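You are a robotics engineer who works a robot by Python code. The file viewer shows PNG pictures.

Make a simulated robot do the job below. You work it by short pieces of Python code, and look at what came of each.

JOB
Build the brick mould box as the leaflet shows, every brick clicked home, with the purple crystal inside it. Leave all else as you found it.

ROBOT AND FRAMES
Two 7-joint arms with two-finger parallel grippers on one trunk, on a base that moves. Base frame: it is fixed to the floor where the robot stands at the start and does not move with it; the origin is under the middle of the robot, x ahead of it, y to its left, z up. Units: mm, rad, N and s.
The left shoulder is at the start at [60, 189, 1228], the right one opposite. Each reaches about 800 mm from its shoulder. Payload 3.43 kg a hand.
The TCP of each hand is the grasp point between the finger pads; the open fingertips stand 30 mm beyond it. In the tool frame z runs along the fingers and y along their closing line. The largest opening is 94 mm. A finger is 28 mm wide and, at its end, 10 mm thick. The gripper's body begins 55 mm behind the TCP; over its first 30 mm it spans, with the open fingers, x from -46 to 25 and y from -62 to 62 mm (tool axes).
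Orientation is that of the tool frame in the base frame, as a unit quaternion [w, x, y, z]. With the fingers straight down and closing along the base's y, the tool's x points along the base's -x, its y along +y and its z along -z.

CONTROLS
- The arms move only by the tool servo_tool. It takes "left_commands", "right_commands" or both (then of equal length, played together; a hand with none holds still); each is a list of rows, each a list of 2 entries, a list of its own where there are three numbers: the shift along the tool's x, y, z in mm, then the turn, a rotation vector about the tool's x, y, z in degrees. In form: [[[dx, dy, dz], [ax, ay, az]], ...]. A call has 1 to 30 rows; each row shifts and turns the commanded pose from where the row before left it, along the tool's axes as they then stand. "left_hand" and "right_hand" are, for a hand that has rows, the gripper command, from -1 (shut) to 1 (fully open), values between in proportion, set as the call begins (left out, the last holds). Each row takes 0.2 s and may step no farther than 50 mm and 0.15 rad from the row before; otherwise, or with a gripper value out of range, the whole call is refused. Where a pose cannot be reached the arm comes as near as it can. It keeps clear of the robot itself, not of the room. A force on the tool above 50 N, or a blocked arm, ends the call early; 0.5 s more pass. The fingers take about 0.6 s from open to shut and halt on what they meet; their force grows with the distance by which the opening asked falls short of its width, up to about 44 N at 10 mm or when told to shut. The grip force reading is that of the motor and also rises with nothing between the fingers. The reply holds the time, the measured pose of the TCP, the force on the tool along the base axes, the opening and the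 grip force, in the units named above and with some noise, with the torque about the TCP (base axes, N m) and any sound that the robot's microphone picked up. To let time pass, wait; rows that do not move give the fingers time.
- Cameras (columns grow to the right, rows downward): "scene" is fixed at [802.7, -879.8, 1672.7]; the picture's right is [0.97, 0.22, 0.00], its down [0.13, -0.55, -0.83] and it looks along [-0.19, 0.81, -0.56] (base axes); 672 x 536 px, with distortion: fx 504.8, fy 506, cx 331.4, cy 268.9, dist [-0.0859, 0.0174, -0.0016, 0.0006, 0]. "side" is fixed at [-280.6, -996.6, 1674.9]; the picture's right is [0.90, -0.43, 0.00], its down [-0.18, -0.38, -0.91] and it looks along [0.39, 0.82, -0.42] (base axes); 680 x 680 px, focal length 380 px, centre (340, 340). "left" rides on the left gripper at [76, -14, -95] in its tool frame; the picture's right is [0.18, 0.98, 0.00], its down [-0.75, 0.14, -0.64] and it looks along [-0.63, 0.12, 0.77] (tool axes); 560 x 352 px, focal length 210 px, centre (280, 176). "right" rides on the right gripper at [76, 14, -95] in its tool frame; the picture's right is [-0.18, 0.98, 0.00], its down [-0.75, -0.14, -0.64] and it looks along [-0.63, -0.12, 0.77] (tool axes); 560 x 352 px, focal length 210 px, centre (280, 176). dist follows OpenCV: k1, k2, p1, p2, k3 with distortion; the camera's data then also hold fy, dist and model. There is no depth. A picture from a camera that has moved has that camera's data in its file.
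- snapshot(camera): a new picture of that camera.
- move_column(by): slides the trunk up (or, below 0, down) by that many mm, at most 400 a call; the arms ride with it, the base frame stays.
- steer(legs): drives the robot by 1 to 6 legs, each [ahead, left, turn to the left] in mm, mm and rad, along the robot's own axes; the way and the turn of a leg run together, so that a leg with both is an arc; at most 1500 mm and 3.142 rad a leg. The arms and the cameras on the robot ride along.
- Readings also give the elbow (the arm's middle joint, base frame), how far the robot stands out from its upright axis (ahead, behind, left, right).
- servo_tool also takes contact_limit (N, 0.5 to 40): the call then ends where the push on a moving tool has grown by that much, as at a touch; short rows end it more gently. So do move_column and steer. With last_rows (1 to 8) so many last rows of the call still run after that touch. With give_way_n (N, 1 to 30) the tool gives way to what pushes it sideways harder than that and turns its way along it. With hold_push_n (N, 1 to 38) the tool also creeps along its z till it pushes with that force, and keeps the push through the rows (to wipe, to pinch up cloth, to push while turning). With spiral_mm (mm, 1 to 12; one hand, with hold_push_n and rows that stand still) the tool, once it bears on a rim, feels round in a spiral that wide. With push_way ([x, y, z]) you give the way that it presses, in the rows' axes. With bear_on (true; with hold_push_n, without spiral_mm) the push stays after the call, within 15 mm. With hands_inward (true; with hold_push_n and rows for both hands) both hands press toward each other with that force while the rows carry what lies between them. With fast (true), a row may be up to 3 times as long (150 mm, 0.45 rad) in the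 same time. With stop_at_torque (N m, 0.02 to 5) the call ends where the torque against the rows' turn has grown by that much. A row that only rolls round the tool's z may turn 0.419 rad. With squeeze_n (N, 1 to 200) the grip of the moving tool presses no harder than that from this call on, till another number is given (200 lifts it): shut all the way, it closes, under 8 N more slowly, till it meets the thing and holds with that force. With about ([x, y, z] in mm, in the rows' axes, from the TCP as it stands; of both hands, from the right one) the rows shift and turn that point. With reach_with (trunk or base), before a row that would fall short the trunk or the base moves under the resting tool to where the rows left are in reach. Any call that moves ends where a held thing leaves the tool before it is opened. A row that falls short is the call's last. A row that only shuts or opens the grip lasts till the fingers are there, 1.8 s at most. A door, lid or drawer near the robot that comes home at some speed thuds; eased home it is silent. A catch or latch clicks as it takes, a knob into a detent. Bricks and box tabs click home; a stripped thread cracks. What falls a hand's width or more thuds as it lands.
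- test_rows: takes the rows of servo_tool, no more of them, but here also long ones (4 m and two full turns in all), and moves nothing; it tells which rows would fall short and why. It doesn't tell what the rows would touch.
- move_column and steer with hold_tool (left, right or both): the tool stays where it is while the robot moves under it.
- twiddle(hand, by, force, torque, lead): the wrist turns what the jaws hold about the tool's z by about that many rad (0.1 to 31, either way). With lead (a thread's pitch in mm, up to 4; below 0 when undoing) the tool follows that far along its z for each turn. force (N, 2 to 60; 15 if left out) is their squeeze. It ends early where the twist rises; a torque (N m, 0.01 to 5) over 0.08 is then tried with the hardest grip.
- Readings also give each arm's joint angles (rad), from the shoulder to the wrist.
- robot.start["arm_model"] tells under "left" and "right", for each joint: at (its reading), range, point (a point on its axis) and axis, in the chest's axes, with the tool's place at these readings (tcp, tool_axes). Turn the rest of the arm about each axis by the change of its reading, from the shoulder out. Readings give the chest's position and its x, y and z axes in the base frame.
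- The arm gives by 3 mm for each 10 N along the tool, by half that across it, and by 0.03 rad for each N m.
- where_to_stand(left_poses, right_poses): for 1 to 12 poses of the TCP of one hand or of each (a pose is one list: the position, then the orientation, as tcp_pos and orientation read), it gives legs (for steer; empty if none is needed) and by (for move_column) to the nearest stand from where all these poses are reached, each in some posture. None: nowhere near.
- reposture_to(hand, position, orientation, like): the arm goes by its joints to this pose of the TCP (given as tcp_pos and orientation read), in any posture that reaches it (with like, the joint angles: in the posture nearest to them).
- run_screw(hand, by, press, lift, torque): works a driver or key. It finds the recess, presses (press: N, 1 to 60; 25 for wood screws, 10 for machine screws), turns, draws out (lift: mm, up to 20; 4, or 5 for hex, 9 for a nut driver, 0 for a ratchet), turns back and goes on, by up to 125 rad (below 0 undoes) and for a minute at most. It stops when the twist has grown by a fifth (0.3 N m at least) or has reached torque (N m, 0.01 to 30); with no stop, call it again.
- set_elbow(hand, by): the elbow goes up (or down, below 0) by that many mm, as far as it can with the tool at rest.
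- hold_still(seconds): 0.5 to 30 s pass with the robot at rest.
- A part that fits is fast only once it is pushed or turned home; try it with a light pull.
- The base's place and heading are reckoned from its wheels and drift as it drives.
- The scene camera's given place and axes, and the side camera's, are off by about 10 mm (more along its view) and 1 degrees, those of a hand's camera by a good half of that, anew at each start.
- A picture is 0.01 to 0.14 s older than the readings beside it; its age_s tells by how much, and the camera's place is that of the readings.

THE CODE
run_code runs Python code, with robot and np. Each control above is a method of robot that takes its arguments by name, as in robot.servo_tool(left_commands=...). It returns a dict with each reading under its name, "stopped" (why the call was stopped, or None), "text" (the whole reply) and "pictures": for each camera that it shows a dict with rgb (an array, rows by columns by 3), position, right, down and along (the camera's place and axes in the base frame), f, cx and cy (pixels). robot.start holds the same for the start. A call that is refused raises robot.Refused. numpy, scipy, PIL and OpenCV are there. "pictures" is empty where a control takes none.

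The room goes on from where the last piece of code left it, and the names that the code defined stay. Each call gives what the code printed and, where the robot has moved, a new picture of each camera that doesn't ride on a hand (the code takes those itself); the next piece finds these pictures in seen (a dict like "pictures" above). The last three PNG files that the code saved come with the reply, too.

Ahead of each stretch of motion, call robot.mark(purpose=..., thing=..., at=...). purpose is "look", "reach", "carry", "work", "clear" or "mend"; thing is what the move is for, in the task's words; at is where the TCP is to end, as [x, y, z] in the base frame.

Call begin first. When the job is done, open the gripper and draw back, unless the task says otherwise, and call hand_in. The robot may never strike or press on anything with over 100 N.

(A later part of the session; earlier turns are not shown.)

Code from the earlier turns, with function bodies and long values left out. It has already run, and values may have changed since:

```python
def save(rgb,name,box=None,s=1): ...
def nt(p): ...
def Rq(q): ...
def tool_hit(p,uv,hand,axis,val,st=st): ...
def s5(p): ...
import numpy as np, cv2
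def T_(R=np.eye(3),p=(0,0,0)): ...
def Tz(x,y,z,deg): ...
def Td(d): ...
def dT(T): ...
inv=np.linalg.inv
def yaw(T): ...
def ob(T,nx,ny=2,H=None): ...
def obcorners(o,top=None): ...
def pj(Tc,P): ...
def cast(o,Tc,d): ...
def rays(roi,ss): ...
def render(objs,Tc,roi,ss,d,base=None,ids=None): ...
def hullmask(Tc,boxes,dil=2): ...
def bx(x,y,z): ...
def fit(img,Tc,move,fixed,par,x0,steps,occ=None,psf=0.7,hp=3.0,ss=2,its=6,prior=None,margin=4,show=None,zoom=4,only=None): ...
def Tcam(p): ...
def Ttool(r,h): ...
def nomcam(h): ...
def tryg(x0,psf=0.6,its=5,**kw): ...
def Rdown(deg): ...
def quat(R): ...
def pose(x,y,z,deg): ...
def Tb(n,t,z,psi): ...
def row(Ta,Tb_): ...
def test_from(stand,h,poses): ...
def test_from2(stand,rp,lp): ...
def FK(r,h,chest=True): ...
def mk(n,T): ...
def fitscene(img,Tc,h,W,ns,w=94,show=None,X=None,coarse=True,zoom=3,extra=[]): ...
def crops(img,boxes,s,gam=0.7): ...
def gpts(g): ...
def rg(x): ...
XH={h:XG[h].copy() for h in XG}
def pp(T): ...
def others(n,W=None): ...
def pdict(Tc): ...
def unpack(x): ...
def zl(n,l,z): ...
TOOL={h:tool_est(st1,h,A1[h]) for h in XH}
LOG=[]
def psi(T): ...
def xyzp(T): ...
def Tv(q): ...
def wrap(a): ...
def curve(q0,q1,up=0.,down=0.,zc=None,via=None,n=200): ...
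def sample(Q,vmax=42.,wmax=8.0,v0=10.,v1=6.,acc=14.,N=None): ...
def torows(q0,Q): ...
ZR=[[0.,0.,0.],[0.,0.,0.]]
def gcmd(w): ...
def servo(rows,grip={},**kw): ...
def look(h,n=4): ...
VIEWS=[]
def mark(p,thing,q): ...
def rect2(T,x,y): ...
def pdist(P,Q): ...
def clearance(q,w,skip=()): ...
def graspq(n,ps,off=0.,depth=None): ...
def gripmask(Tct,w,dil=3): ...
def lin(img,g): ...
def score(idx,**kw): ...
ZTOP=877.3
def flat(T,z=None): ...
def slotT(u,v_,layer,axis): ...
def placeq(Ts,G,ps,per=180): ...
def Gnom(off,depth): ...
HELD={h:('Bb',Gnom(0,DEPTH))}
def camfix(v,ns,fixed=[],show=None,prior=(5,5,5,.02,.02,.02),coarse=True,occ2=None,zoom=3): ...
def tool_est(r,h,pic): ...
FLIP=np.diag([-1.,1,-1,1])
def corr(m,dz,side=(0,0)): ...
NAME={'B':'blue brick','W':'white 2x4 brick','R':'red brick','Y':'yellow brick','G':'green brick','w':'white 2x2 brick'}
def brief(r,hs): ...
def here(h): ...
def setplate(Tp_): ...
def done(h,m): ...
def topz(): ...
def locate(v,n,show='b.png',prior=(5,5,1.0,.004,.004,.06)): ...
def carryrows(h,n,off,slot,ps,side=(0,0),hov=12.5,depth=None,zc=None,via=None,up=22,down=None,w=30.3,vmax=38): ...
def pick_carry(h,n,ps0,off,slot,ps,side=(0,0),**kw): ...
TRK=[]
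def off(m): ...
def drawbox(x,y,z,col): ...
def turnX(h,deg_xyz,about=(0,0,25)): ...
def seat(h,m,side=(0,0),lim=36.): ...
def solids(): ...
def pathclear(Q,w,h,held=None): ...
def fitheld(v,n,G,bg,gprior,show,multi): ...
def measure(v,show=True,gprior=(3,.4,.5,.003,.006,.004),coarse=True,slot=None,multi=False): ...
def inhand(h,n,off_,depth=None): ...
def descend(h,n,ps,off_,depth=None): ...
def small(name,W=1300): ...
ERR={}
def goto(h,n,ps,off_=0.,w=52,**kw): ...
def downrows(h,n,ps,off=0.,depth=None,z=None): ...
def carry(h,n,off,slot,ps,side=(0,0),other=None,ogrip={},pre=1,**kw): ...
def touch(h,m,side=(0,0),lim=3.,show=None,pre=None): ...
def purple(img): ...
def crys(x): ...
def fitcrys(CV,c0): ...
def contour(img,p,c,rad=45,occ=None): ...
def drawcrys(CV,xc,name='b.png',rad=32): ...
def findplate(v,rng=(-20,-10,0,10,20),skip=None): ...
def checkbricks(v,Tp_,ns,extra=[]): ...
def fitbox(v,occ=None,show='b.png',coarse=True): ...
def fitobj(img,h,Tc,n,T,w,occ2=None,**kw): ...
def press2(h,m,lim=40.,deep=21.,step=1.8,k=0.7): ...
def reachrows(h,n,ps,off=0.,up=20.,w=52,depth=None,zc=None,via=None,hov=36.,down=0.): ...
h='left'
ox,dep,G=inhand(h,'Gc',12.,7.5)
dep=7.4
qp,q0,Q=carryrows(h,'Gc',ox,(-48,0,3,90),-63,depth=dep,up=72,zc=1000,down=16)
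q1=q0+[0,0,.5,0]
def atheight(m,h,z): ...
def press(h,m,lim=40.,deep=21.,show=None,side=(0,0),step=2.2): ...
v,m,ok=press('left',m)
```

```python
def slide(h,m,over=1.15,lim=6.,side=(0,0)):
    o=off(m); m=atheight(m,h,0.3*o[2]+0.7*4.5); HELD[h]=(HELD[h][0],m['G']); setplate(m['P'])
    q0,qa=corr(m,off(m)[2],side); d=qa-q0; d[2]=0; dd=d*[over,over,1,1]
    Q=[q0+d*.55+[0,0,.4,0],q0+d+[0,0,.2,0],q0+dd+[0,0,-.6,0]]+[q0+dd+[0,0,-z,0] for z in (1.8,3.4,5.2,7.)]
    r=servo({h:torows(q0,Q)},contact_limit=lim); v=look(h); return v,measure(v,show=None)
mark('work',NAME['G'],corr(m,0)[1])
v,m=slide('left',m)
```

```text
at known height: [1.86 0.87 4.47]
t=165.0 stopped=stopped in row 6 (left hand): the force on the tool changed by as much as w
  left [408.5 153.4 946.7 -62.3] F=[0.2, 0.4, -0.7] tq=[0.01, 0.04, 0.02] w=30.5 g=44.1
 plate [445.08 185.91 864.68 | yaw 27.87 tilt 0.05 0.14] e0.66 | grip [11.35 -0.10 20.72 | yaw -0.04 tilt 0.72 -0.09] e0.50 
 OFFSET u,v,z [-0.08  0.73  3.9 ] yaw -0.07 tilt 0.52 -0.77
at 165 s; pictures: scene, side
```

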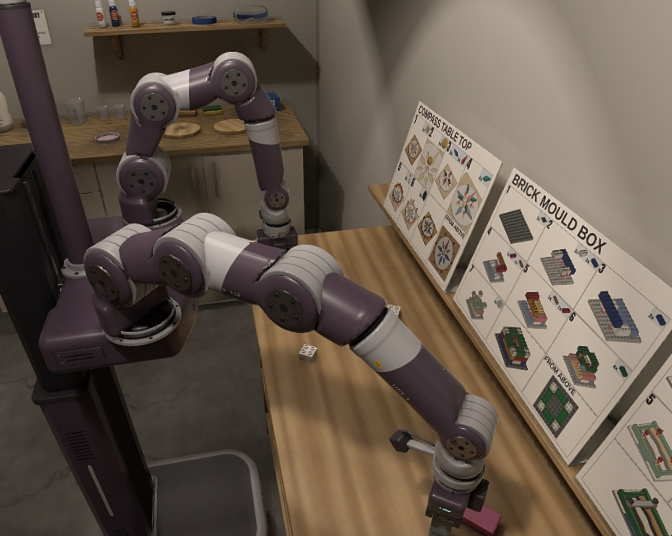

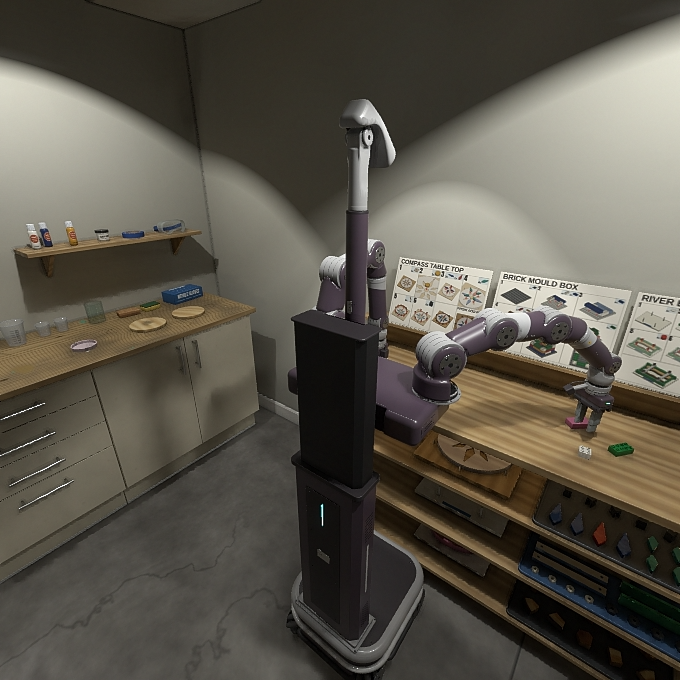

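```python
for vv in VIEWS[-3:]:
    occ=hullmask(vv['Tc'],[obcorners(mk('Gc',vv['tool']@m['G']))],3); fitbox(vv,occ,show=None)
    g=fitobj(vv['img'],'left',vv['Tc'],'Gc',vv['tool']@Gnom(10.4,7.4),vv['w'],prior=(3,.4,.05,.003,.006,.004),coarse=False,dil=2,ss=3); print('   grip',pp(inv(vv['tool'])@g['T']@FLIP))
save(np.concatenate([crops(vv['img'],[(235,50,335,200)],5) for vv in VIEWS[-3:]],1),'a.png')
```

```text
plate [446.15 187.70 864.32 | yaw 27.63 tilt 0.07 0.13] e0.68  tcp in plate [-47.06  -8.54  83.73] psi -90.32
   grip [10.37 -0.19 22.62 | yaw -0.09 tilt -0.47 -0.02]
 plate [445.18 188.02 864.02 | yaw 27.66 tilt 0.04 0.18] e0.65  tcp in plate [-45.4  -10.16  83.31] psi -90.05
   grip [10.30 -0.03 22.60 | yaw 0.02 tilt -0.46 -0.01]
 plate [445.08 185.91 864.68 | yaw 27.87 tilt 0.05 0.14] e0.66  tcp in plate [-47.49 -10.68  82.25] psi -90.09
   grip [10.31 0.02 22.61 | yaw -0.04 tilt -0.45 -0.02]
at 165 s; pictures: a.png
```

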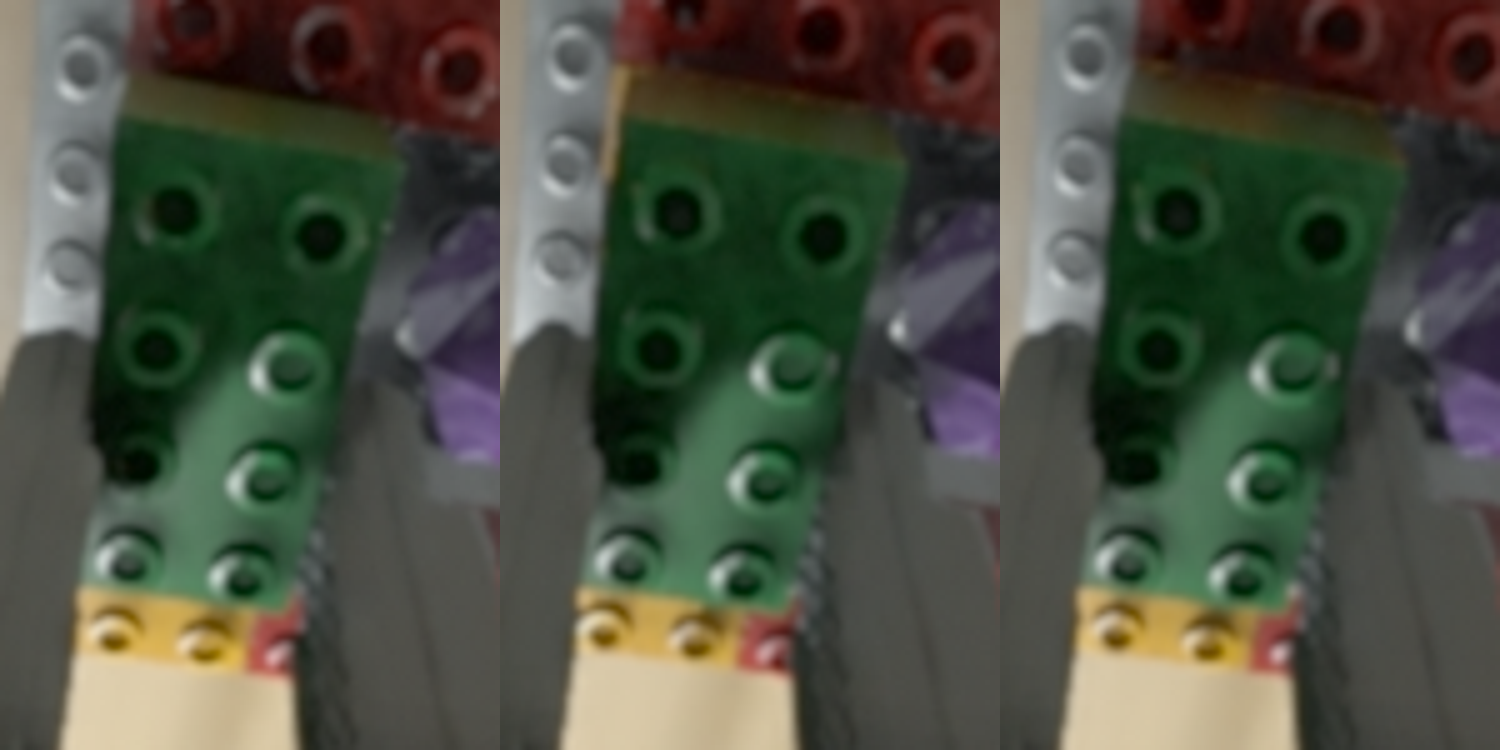

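```python
def straight(h,m,lim=40.,deep=23.,step=2.0):
    setplate(m['P']); n=int(np.ceil(deep/step)); mark('work',NAME[HELD[h][0][0]],corr(m,0)[1])
    r=servo({h:[[[0.,0.,step],[0.,0.,0.]]]*n},contact_limit=lim); clicked='click' in r['text']
    v=look(h); m2=measure(v,show=None); print('CLICK' if clicked else 'no click'); save(v['img'],'a.png',None,2); return v,m2,clicked
HELD['left']=('Gc',Gnom(10.6,7.9)); measure.__defaults__=(True,(3,.4,.25,.003,.006,.004),True,None,False)
v,m,ok=straight('left',m)
```

```text
t=167.5 stopped=stopped in row 10 (left hand): the force on the tool changed by as much as 
  left [409.2 155.4 943.3 -62.4] F=[0.9, 1.3, 1.0] tq=[0.15, 0.0, -0.03] w=30.5 g=44.5
  > heard: click
 plate [445.68 186.90 864.45 | yaw 27.70 tilt 0.08 0.18] e0.66 | grip [10.54 0.05 22.20 | yaw 0.02 tilt -0.10 -0.12] e0.51 
 OFFSET u,v,z [ 0.01 -0.29 -0.79] yaw -0.11 tilt -0.18 -0.56
CLICK
at 168 s; pictures: scene, side, a.png
```

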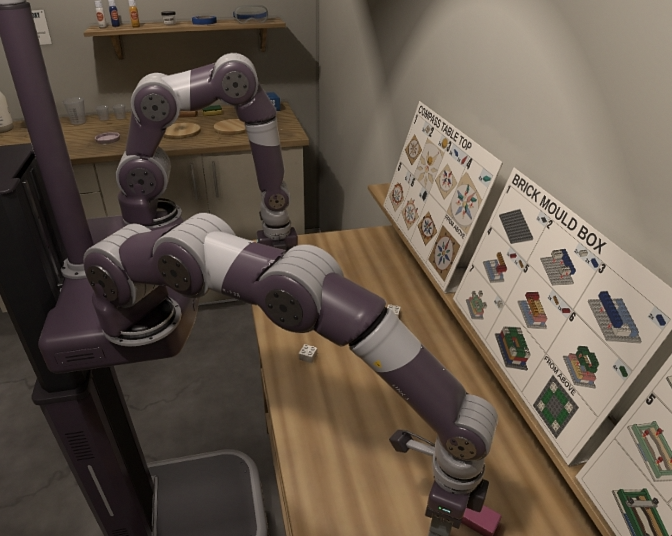

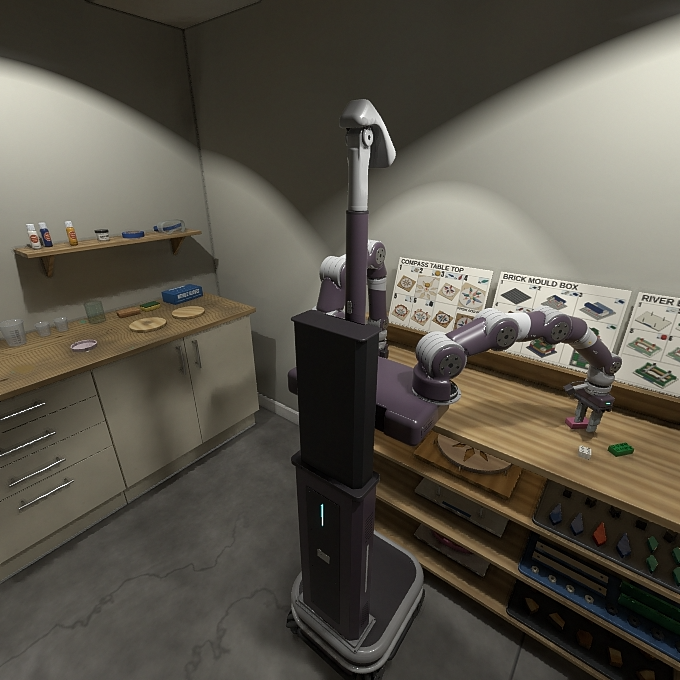

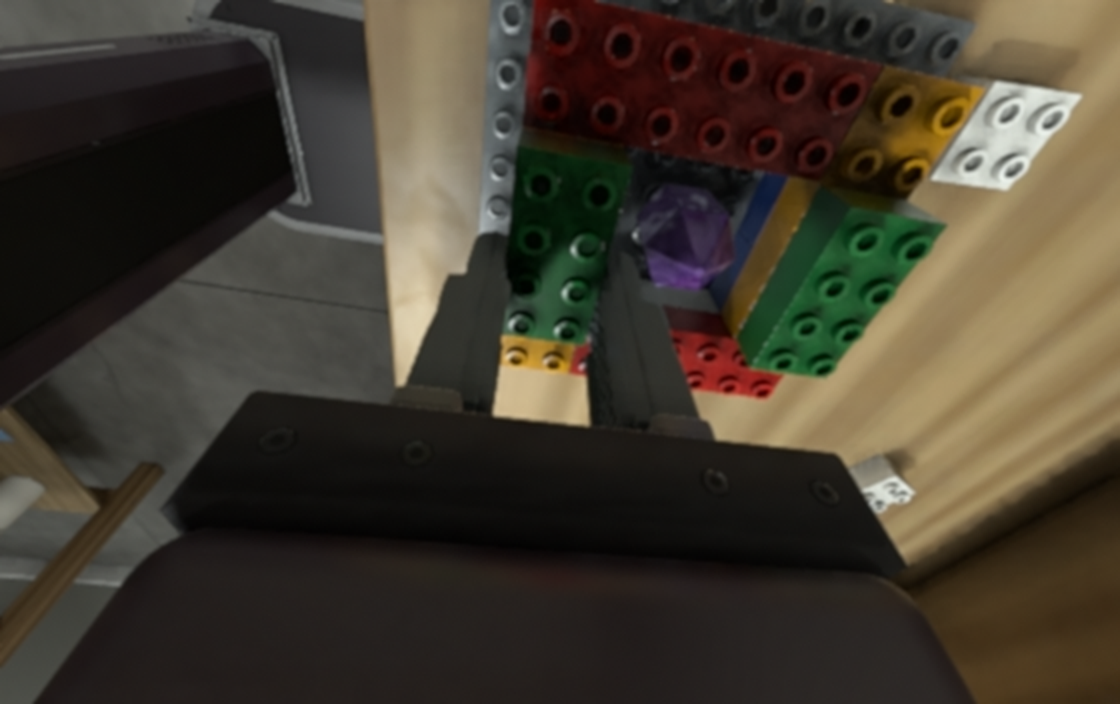

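```python
done('left',m)
def descend(h,n,ps,off_,depth=None,w=52):
    v=look(h); locate(v,n,show=None)
    q,rows=downrows(h,n,ps,off_,depth); print(' clear',clearance(q,w,[n])); mark('reach',NAME[n[0]],q); r=servo({h:rows},{h:gcmd(w)})
    if r['stopped']: raise RuntimeError('stopped')
    ox,dep,G=inhand(h,n,off_,depth); dk=ZTOP+30-TOOL[h][2,3]; print(' depth: picture %.1f kinematics %.1f'%(dep,dk))
    dm=0.5*(dep+dk); cam=XH[h][:3,3]; ox=ox+(G[0,3]-cam[0])/(G[2,3]-cam[2])*(dep-dm)
    return ox,dm,G
goto('left','Ga',-66,0.,w=38,up=22,zc=975,down=14)
ox,dep,G=descend('left','Ga',-66,0.)
v=carry('left','Ga',ox,(0,48,3,0),27,(0,6),depth=dep,up=46,zc=1000,down=22)
m=measure(v,multi=True); small('b.png')
```

```text
Ga grasp [299.5 297.8 896.3 -66. ] clear [] 9 rows
[54, 62, 13, 14, 70, 50, 45, 99, 99]
t=170.1 stopped=
  left [298.1 297.5 930.1 -65.8] F=[-0.4, 0.1, 1.1] tq=[0.0, 0.0, 0.06] w=38.4 g=0.0
 err [-1.7 -0.9 -1.7  0.3]
Ga [299.55 297.77 877.30 | yaw -65.98 tilt 0.00 0.00] -> [298.95 298.00 877.39 | yaw -66.31 tilt -0.05 0.09] e0.57 
   log [299.01 297.79 876.90 | yaw -66.26 tilt -0.38 -0.08] e0.69
 clear []
t=171.3 stopped=
  left [297.8 295.9 896.  -66.2] F=[-0.1, 0.3, -0.4] tq=[-0.01, -0.02, -0.02] w=52.3 g=0.1
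 in hand [0.70 1.80 19.91 | yaw 0.06 tilt -0.09 -0.80] e0.65
 depth: picture 10.1 kinematics 10.9
Ga place [424.2 229.8 941.6  27.7] 18 rows; path clear [99, 99, 99, 99, 99, 99, 99, 99, 81, 83, 45, 45, 44, 41, 37, 23, 11, 8]
t=175.7 stopped=
  left [423.  237.  952.4  27.3] F=[0.0, -0.1, -0.7] tq=[0.0, 0.01, 0.02] w=30.3 g=44.3
  err [ 0.9  1.  -1.3 -0.4]
    try 0 [1.27 -0.13 19.09 | yaw 0.89 tilt -0.26 -0.20] 0.57 0.45
    try -2.5 [1.26 -0.13 19.11 | yaw 0.88 tilt -0.26 -0.20] 0.56 0.46
    try 2.5 [1.37 -0.15 18.91 | yaw 0.89 tilt -0.19 -0.21] 0.31 0.44
 plate [446.00 187.01 864.08 | yaw 27.61 tilt 0.27 -0.10] e0.71 | grip [1.27 -0.13 19.09 | yaw 0.89 tilt -0.26 -0.20] e0.57 
 OFFSET u,v,z [-0.11  6.26 12.15] yaw -1.19 tilt 0.30 0.15
at 176 s; pictures: scene, side, c.png, a.png, b.png
```

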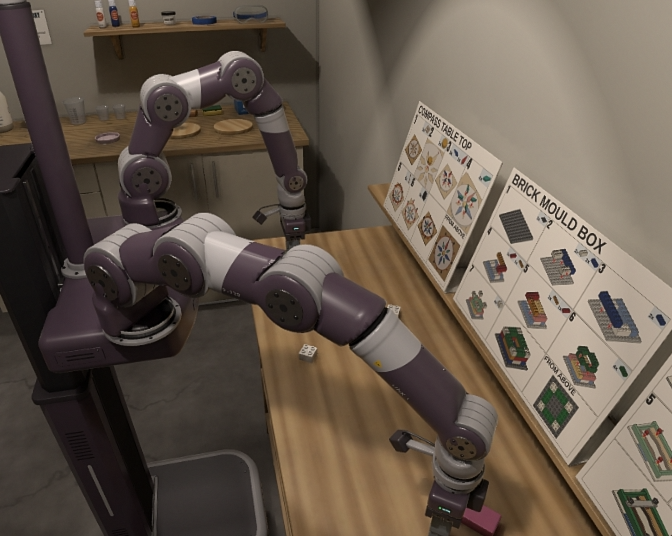

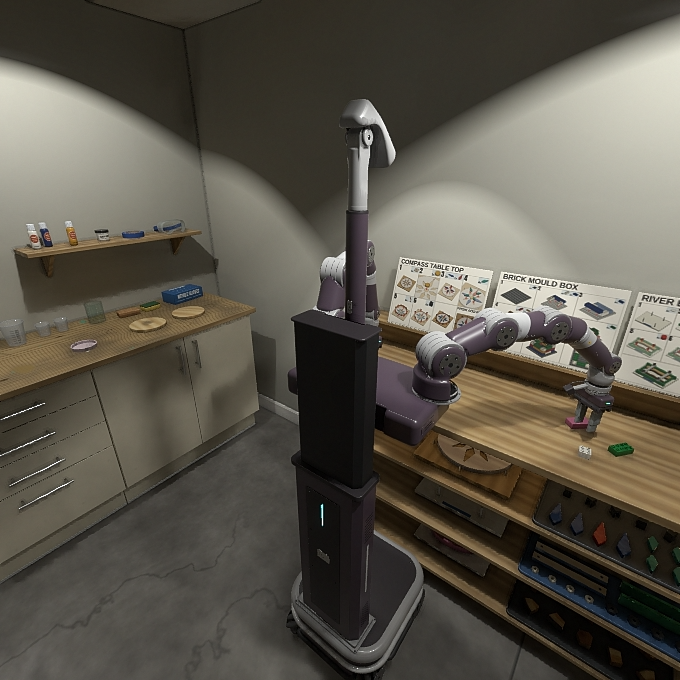

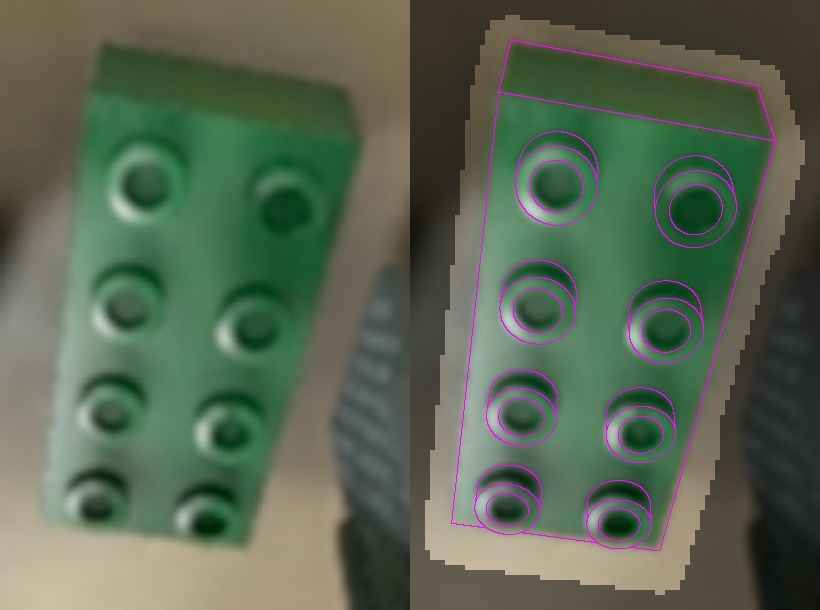

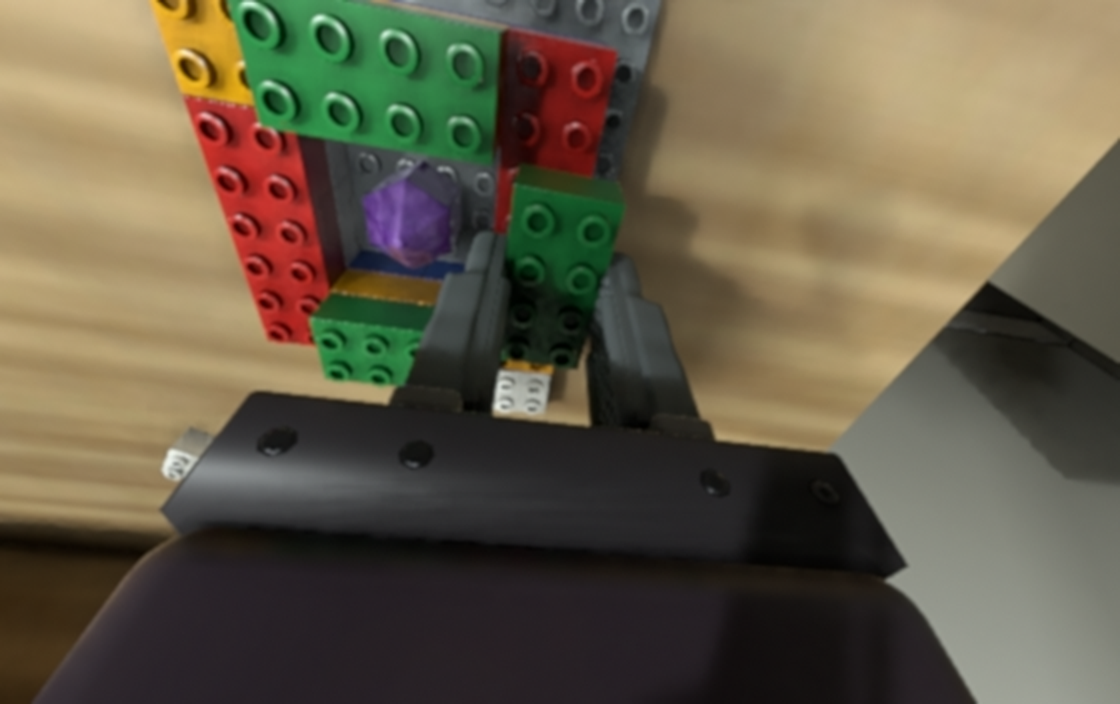

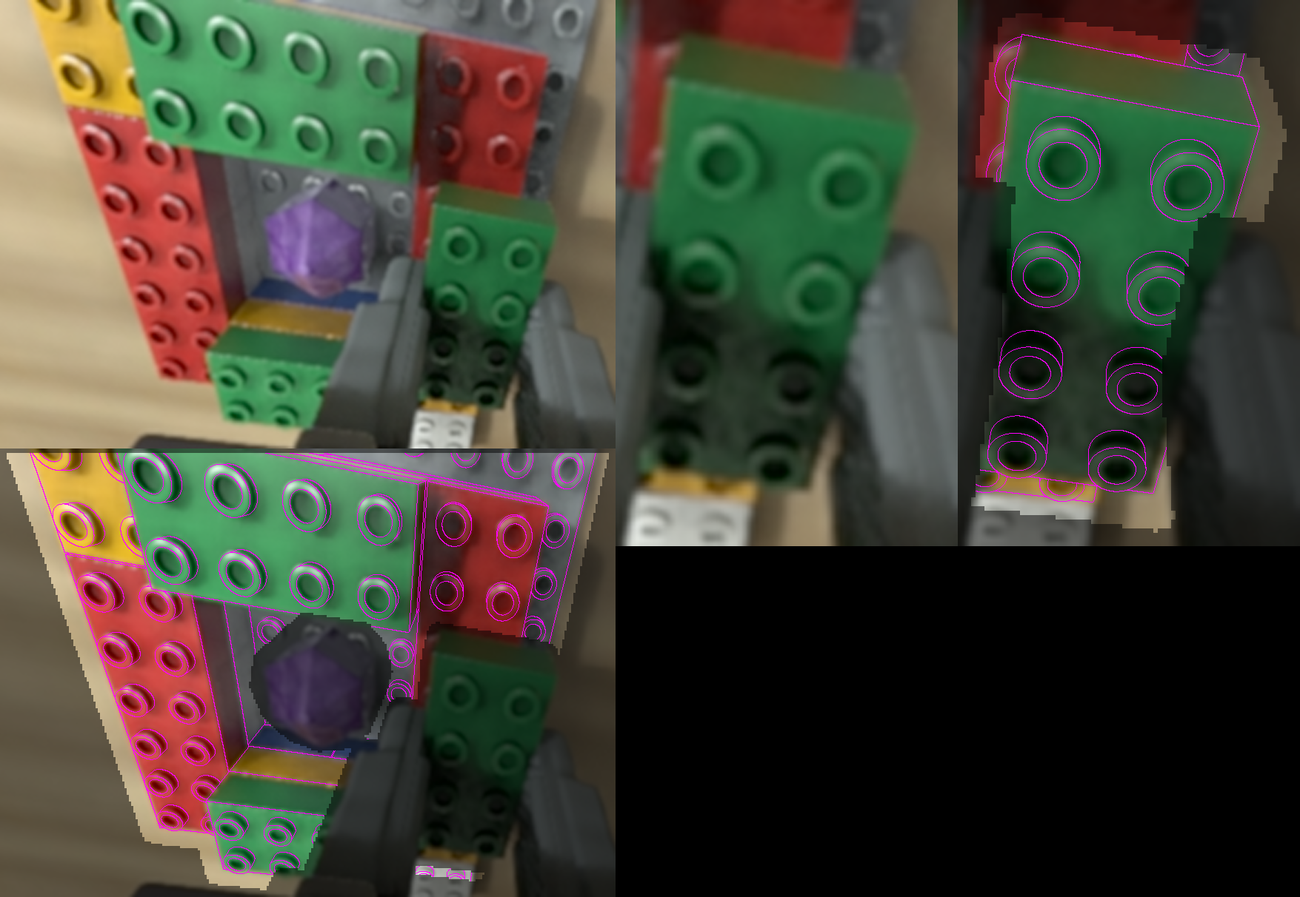

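```python
import inspect
print(HELD['left'][0], off(m), ERR)
v,m=touch('left',m,(0,0.2),show=True)
```

```text
Ga [-0.112  6.26  12.149] {'left': array([ 0.95 ,  0.996, -1.28 , -0.4  ])}
t=177.3 stopped=stopped in row 6 (left hand): the force on the tool changed by as much as w
  left [425.7 232.  945.7  28.5] F=[-0.5, -0.3, 1.3] tq=[0.02, -0.05, 0.0] w=30.3 g=44.0
 plate [445.41 187.03 864.19 | yaw 27.57 tilt 0.18 -0.10] e0.71 | grip [1.32 -0.14 18.98 | yaw 0.82 tilt -0.36 -0.38] e0.55 
 OFFSET u,v,z [0.76 0.79 4.77] yaw 0.14 tilt 0.43 0.49
at 177 s; pictures: scene, side, b.png
```

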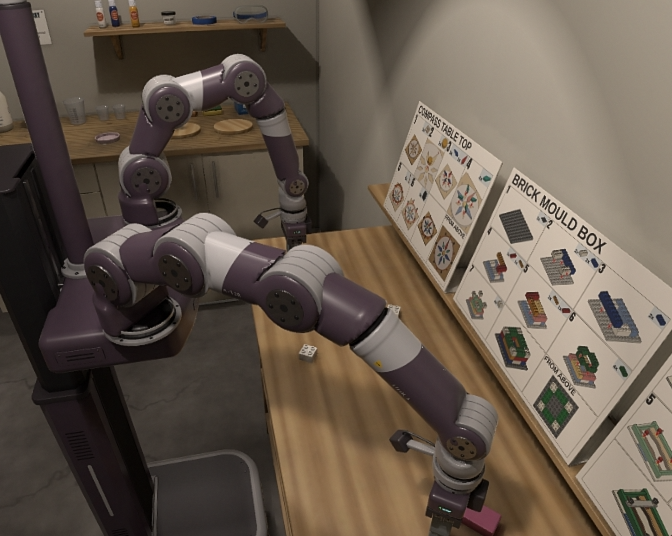

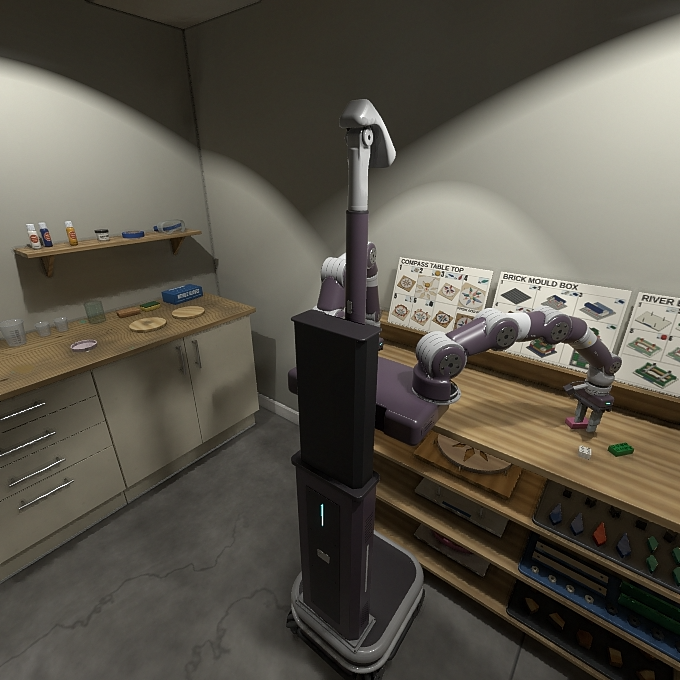

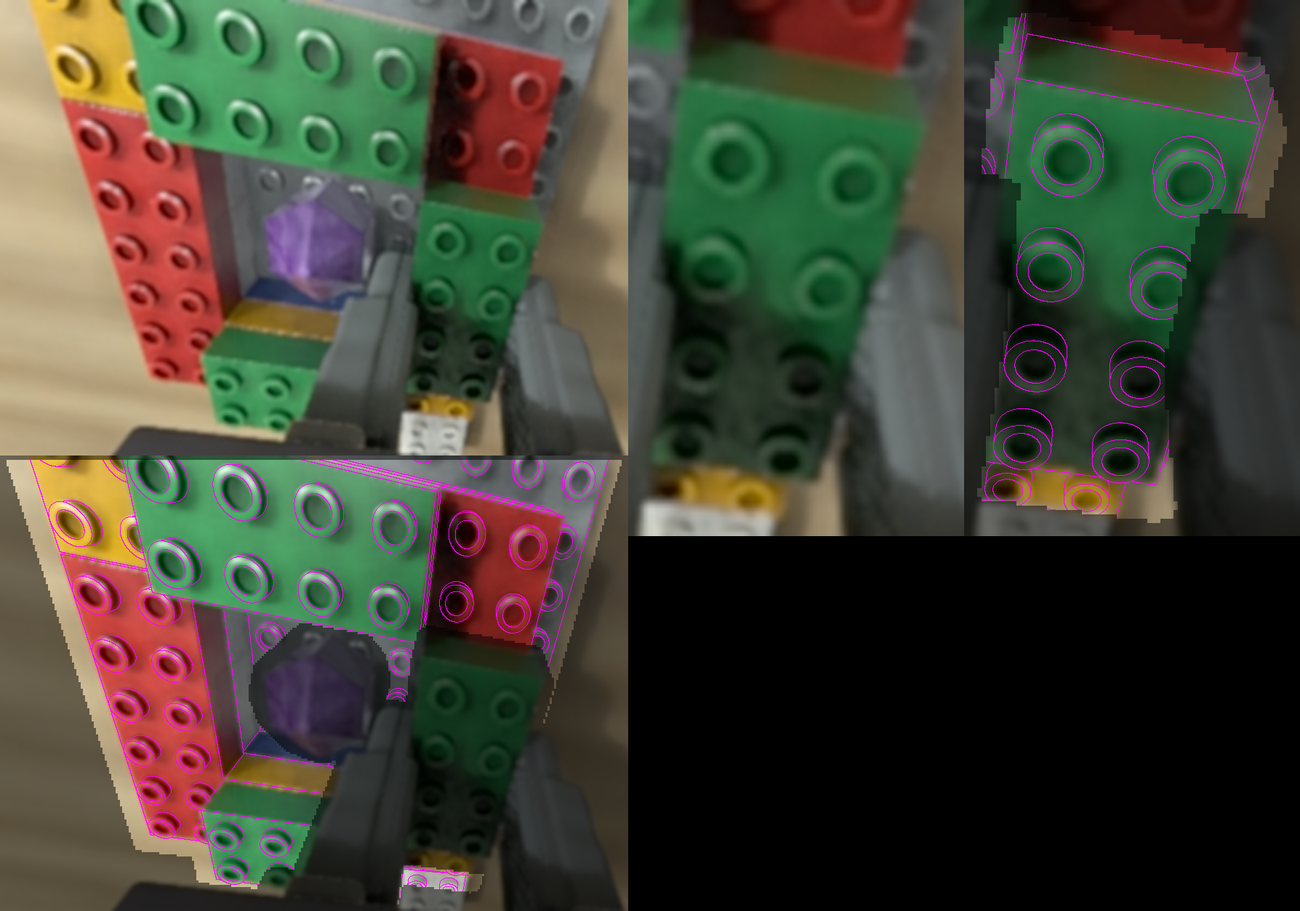

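```python
v,m=slide('left',m)
```

```text
at known height: [0.87 0.81 4.58]
t=179.0 stopped=stopped in row 6 (left hand): the force on the tool changed by as much as w
  left [424.9 230.3 943.9  28.6] F=[-0.3, 0.6, 2.1] tq=[-0.03, -0.09, 0.0] w=30.3 g=43.8
 plate [445.31 186.61 863.90 | yaw 27.64 tilt 0.26 -0.12] e0.72 | grip [1.35 -0.13 18.98 | yaw 0.70 tilt -0.22 -0.47] e0.55 
 OFFSET u,v,z [-0.88 -0.07  4.71] yaw 0.27 tilt 0.44 0.59
at 179 s; pictures: scene, side
```

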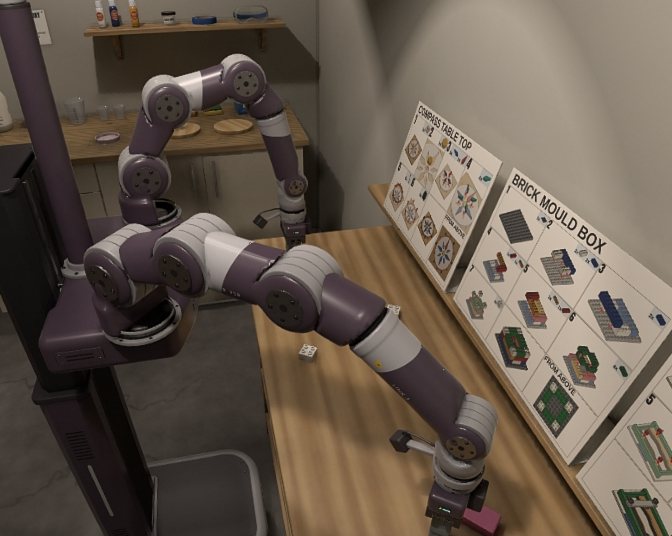

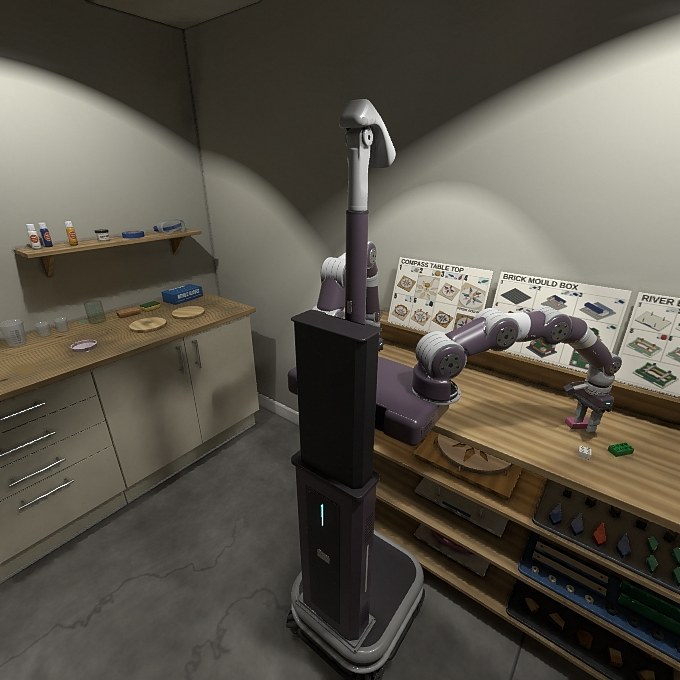

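```python
m=measure(v,show=True,multi=True); small('b.png')
save(v['img'],'a.png',None,3)
for t in TRK[-8:]: print(t[0],np.round(t[1],2),np.round(t[2],2),t[3],np.round(t[4],2))
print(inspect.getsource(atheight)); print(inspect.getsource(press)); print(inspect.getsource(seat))
for a,kw,r in LOG[-14:]:
    h='left' if 'left_commands' in a else 'right'
    print(h,kw,np.round(np.sum(np.array(a[h+'_commands'])[:,0],0),1),np.round(r[h+'_tcp_pos'],1) if h+'_tcp_pos' in r else list(r.keys()),'click' in r['text'])
```

```text
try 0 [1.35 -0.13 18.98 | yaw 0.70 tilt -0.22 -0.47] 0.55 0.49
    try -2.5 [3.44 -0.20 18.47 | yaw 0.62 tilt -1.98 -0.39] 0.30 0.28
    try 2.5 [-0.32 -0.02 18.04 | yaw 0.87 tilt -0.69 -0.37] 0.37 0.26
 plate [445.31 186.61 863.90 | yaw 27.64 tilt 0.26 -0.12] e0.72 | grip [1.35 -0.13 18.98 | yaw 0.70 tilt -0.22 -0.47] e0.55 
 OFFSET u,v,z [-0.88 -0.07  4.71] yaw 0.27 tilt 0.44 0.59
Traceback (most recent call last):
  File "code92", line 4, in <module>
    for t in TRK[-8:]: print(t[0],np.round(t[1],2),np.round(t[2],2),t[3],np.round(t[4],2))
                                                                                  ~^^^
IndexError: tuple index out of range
at 179 s; pictures: b.png, a.png
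```

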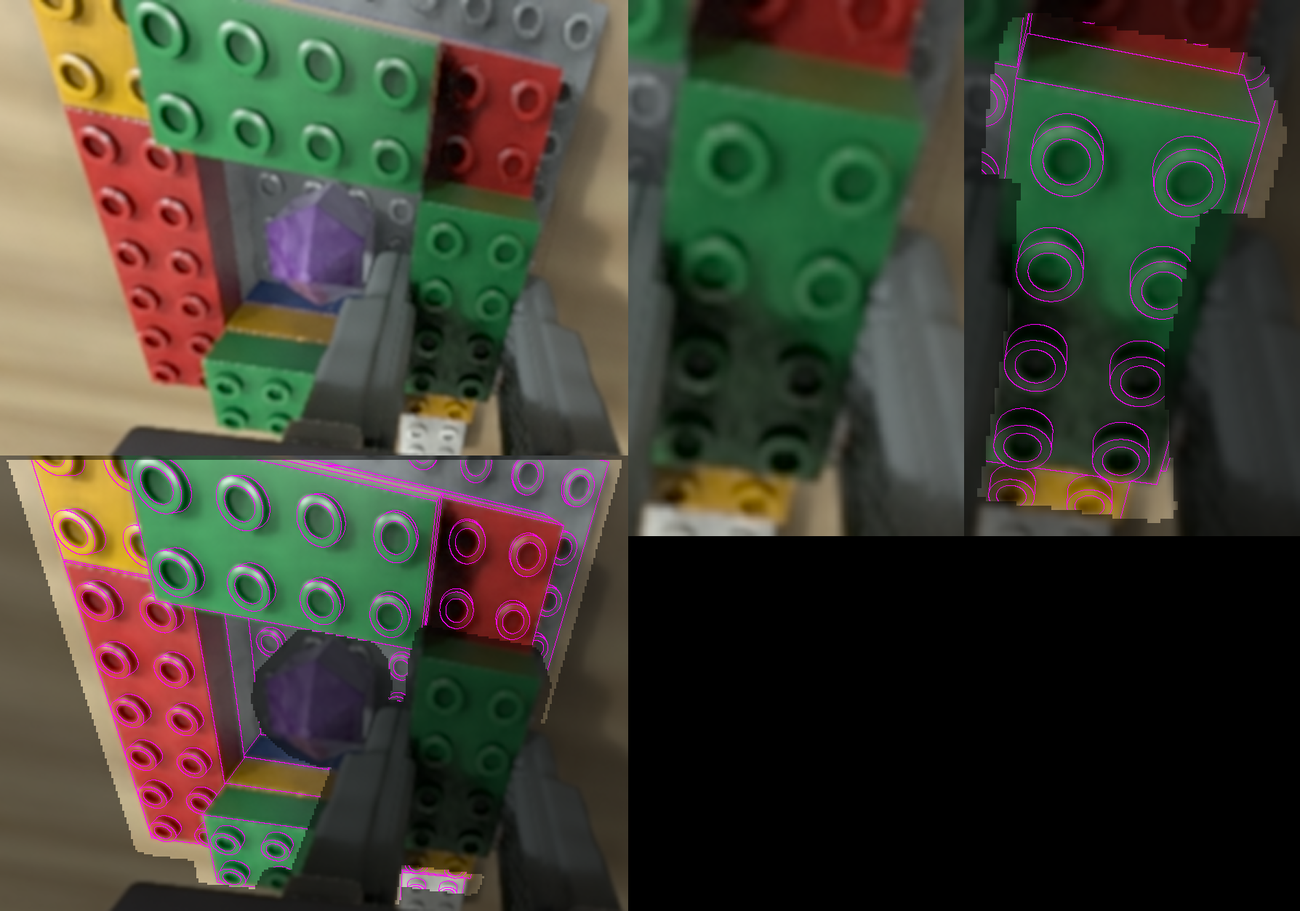

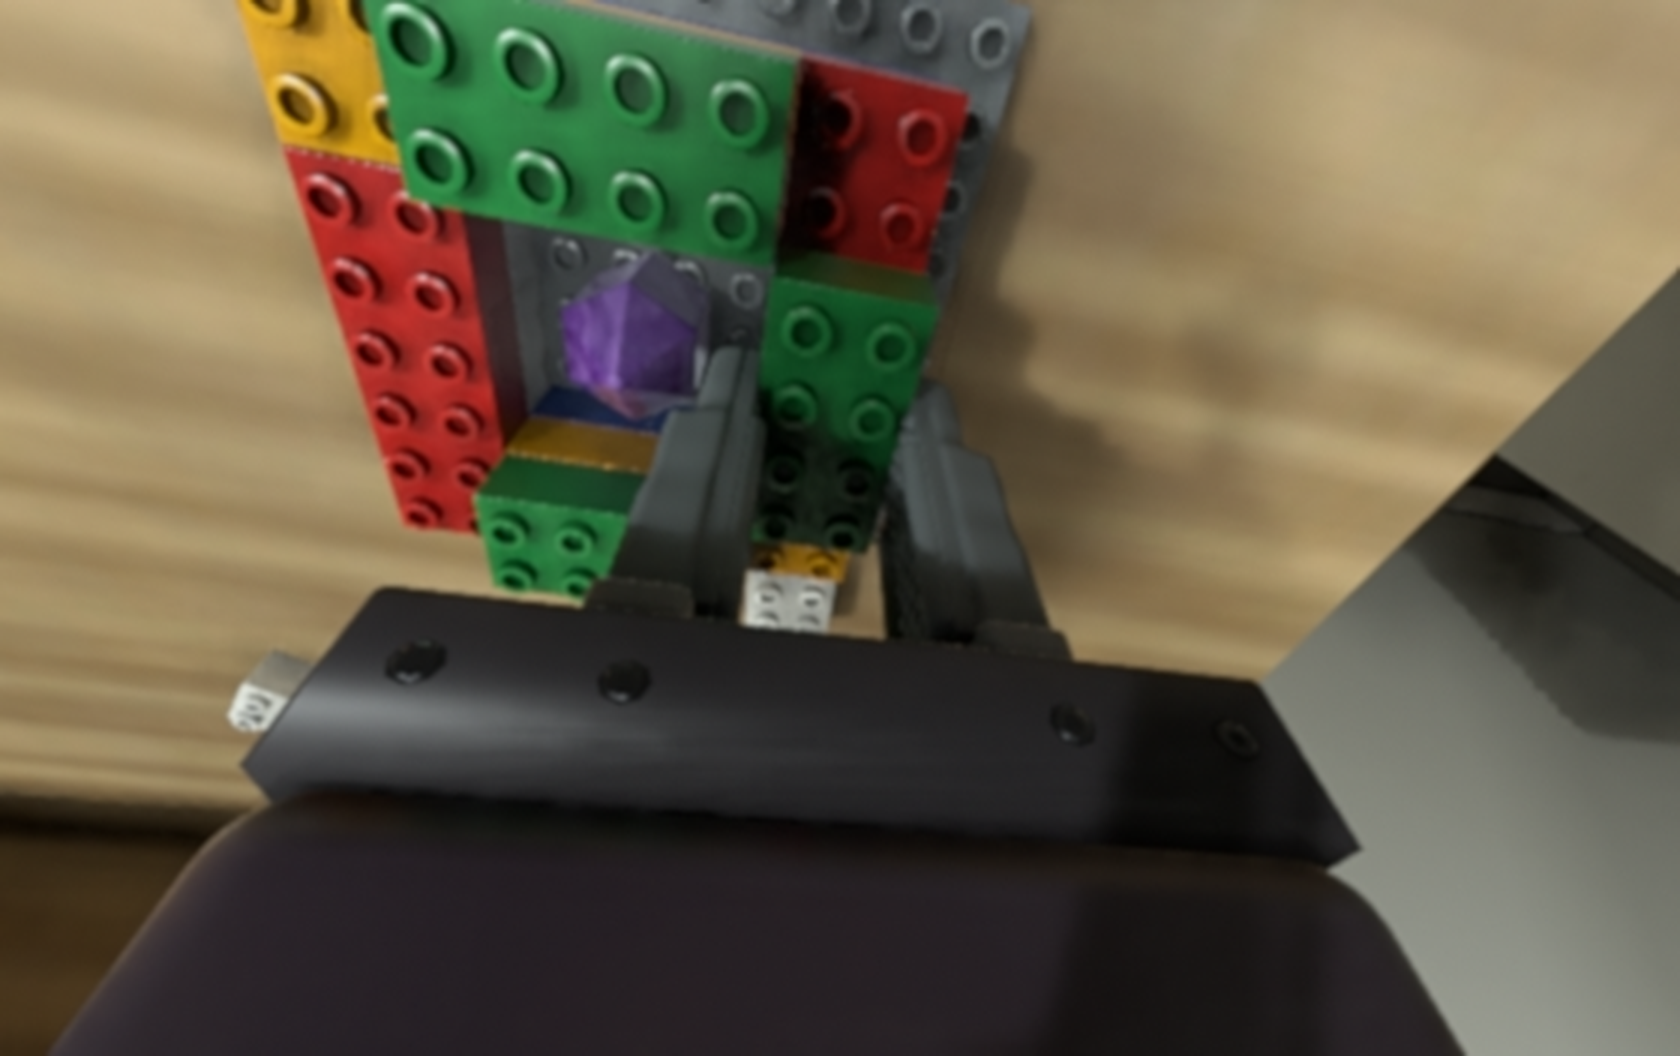

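```python
print([k for k in LOG[-1][2].keys()])
for a,kw,r in LOG[-20:]:
    for h in ('left','right'):
        if h+'_commands' in a:
            print(h,kw,np.round(np.sum(np.array(a[h+'_commands'])[:,0],0),1),np.round(r[h+'_tcp_pos'],1) if h+'_tcp_pos' in r else '', 'click' in r['text'], r.get('time'))
```

```text
['stopped', 'text', 'clock', 'left_tcp_pos', 'left_orientation', 'left_wrist_force', 'left_ft_torque', 'left_width', 'left_grip_force', 'left_joint angles', 'left_elbow', 'right_tcp_pos', 'right_orientation', 'right_wrist_force', 'right_ft_torque', 'right_width', 'right_grip_force', 'right_joint angles', 'right_elbow', "left joints allow a turn about the tool's z of", 'trunk travel left (down, up)', 'robot x, y, heading', 'stands out', 'chest position', 'chest axes', 'stopped in row 6 (left hand)']
right {} [-0.1  0.3 38.1] [698.1  -4.5 905.6] False None
right {'squeeze_n': 20.0} [194.6 251.  -38.2] [442.4 187.2 943.2] False None
right {'contact_limit': 2.5} [ 1.1 -0.9 33.7] [441.2 186.1 916.4] False None
left {'squeeze_n': 200.0} [-2.9  0.6 33.1] [522.9 375.5 896.1] False None
right {'squeeze_n': 200.0} [-311.2 -642.7  -21.5] [ 858.9 -411.   940.7] False None
left {} [-153.6  -72.8  -58. ] [485.5 209.9 955.8] False None
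left {'contact_limit': 3.0} [-1.9 -0.8 15.8] [485.5 207.8 944.5] False None
left {'contact_limit': 36.0} [-0.7 -0.4 22.7] [486.9 209.4 943.8] False None
left {'contact_limit': 40.0} [ 0.6 -0.1 22.9] [489.  209.7 940.2] True None
left {} [-37.8  57.2   1.8] [556.3 208.4 936. ] False None
left {'contact_limit': 6.0} [-2.8  3.1 37.5] [559.9 209.8 899.1] False None
left {} [  52.6 -149.9  -57.7] [407.9 159.  959. ] False None
left {'contact_limit': 3.0} [-0.7  0.  17.5] [409.2 158.1 947.9] False None
left {'contact_limit': 40.0} [-1.8 -0.3 25. ] [410.2 157.4 947.6] False None
left {'contact_limit': 6.0} [-1.  -2.1  7. ] [408.5 153.4 946.7] False None
left {'contact_limit': 40.0} [ 0.  0. 24.] [409.2 155.4 943.3] True None
left {} [176.2 -35.1  11.2] [298.1 297.5 930.1] False None
left {} [ 0.5  0.5 34.8] [297.8 295.9 896. ] False None
left {} [-122.3   -7.3  -57.7] [423.  237.  952.4] False None
left {'contact_limit': 3.0} [-0.7 -5.8 14.6] [425.7 232.  945.7] False None
left {'contact_limit': 6.0} [ 1.  -0.9  7. ] [424.9 230.3 943.9] False None
at 179 s; pictures: none, as the robot has not moved
```

```python
v,m=slide('left',m,over=1.0)
```

```text
at known height: [-0.79 -0.05  4.56]
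t=180.7 stopped=stopped in row 6 (left hand): the force on the tool changed by as much as w
  left [425.4 230.3 943.4  28.6] F=[1.1, -0.4, 0.3] tq=[0.0, -0.05, 0.02] w=30.3 g=43.7
 plate [445.15 187.15 864.19 | yaw 27.76 tilt 0.18 -0.06] e0.71 | grip [1.34 -0.12 18.96 | yaw 0.61 tilt -0.32 -0.56] e0.55 
 OFFSET u,v,z [ 0.09 -0.11  4.01] yaw 0.22 tilt 0.48 0.72
at 181 s; pictures: scene, side
```

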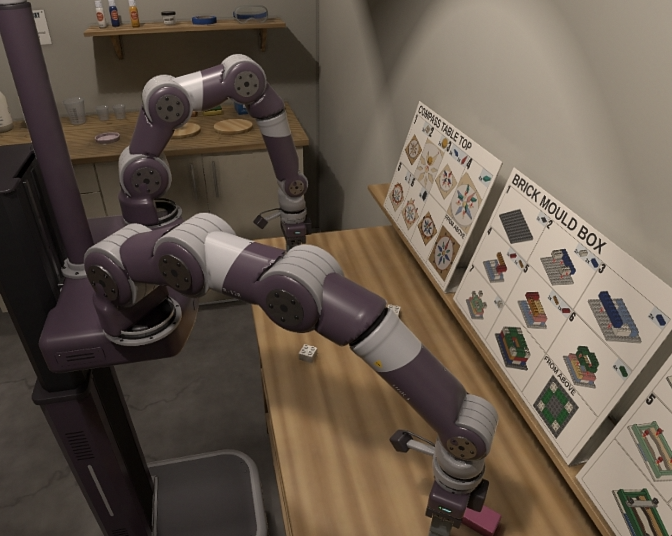

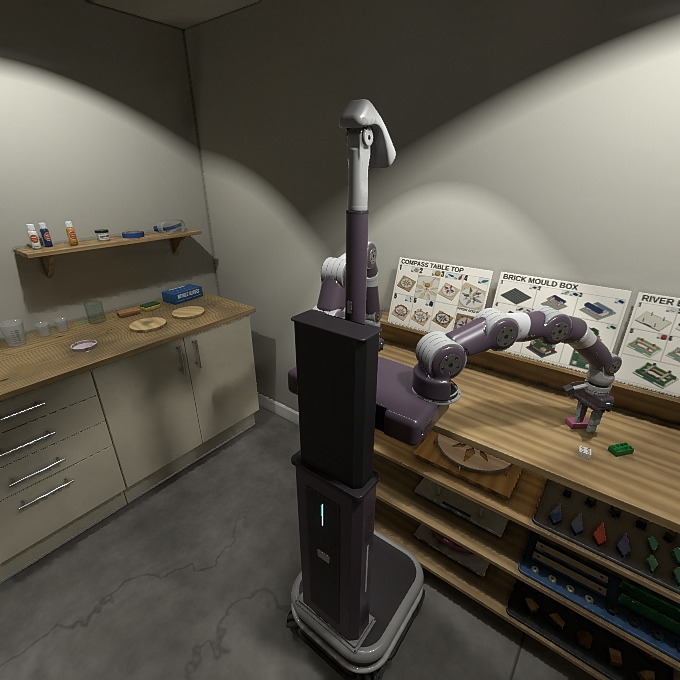

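```python
v,m,ok=straight('left',m)
```

```text
t=183.4 stopped=stopped in row 11 (left hand): the force on the tool changed by as much as 
  left [427.4 231.6 940.7  28.2] F=[0.2, 2.5, 4.3] tq=[0.0, -0.2, -0.01] w=30.2 g=43.4
  > heard: click
 plate [447.81 187.16 865.07 | yaw 27.61 tilt 0.27 -0.15] e0.72 | grip [1.32 0.02 18.78 | yaw 0.21 tilt -0.23 -0.47] e0.55 
 OFFSET u,v,z [-0.02  0.13  0.04] yaw 0.40 tilt -0.14 0.39
CLICK
at 183 s; pictures: scene, side, a.png
```

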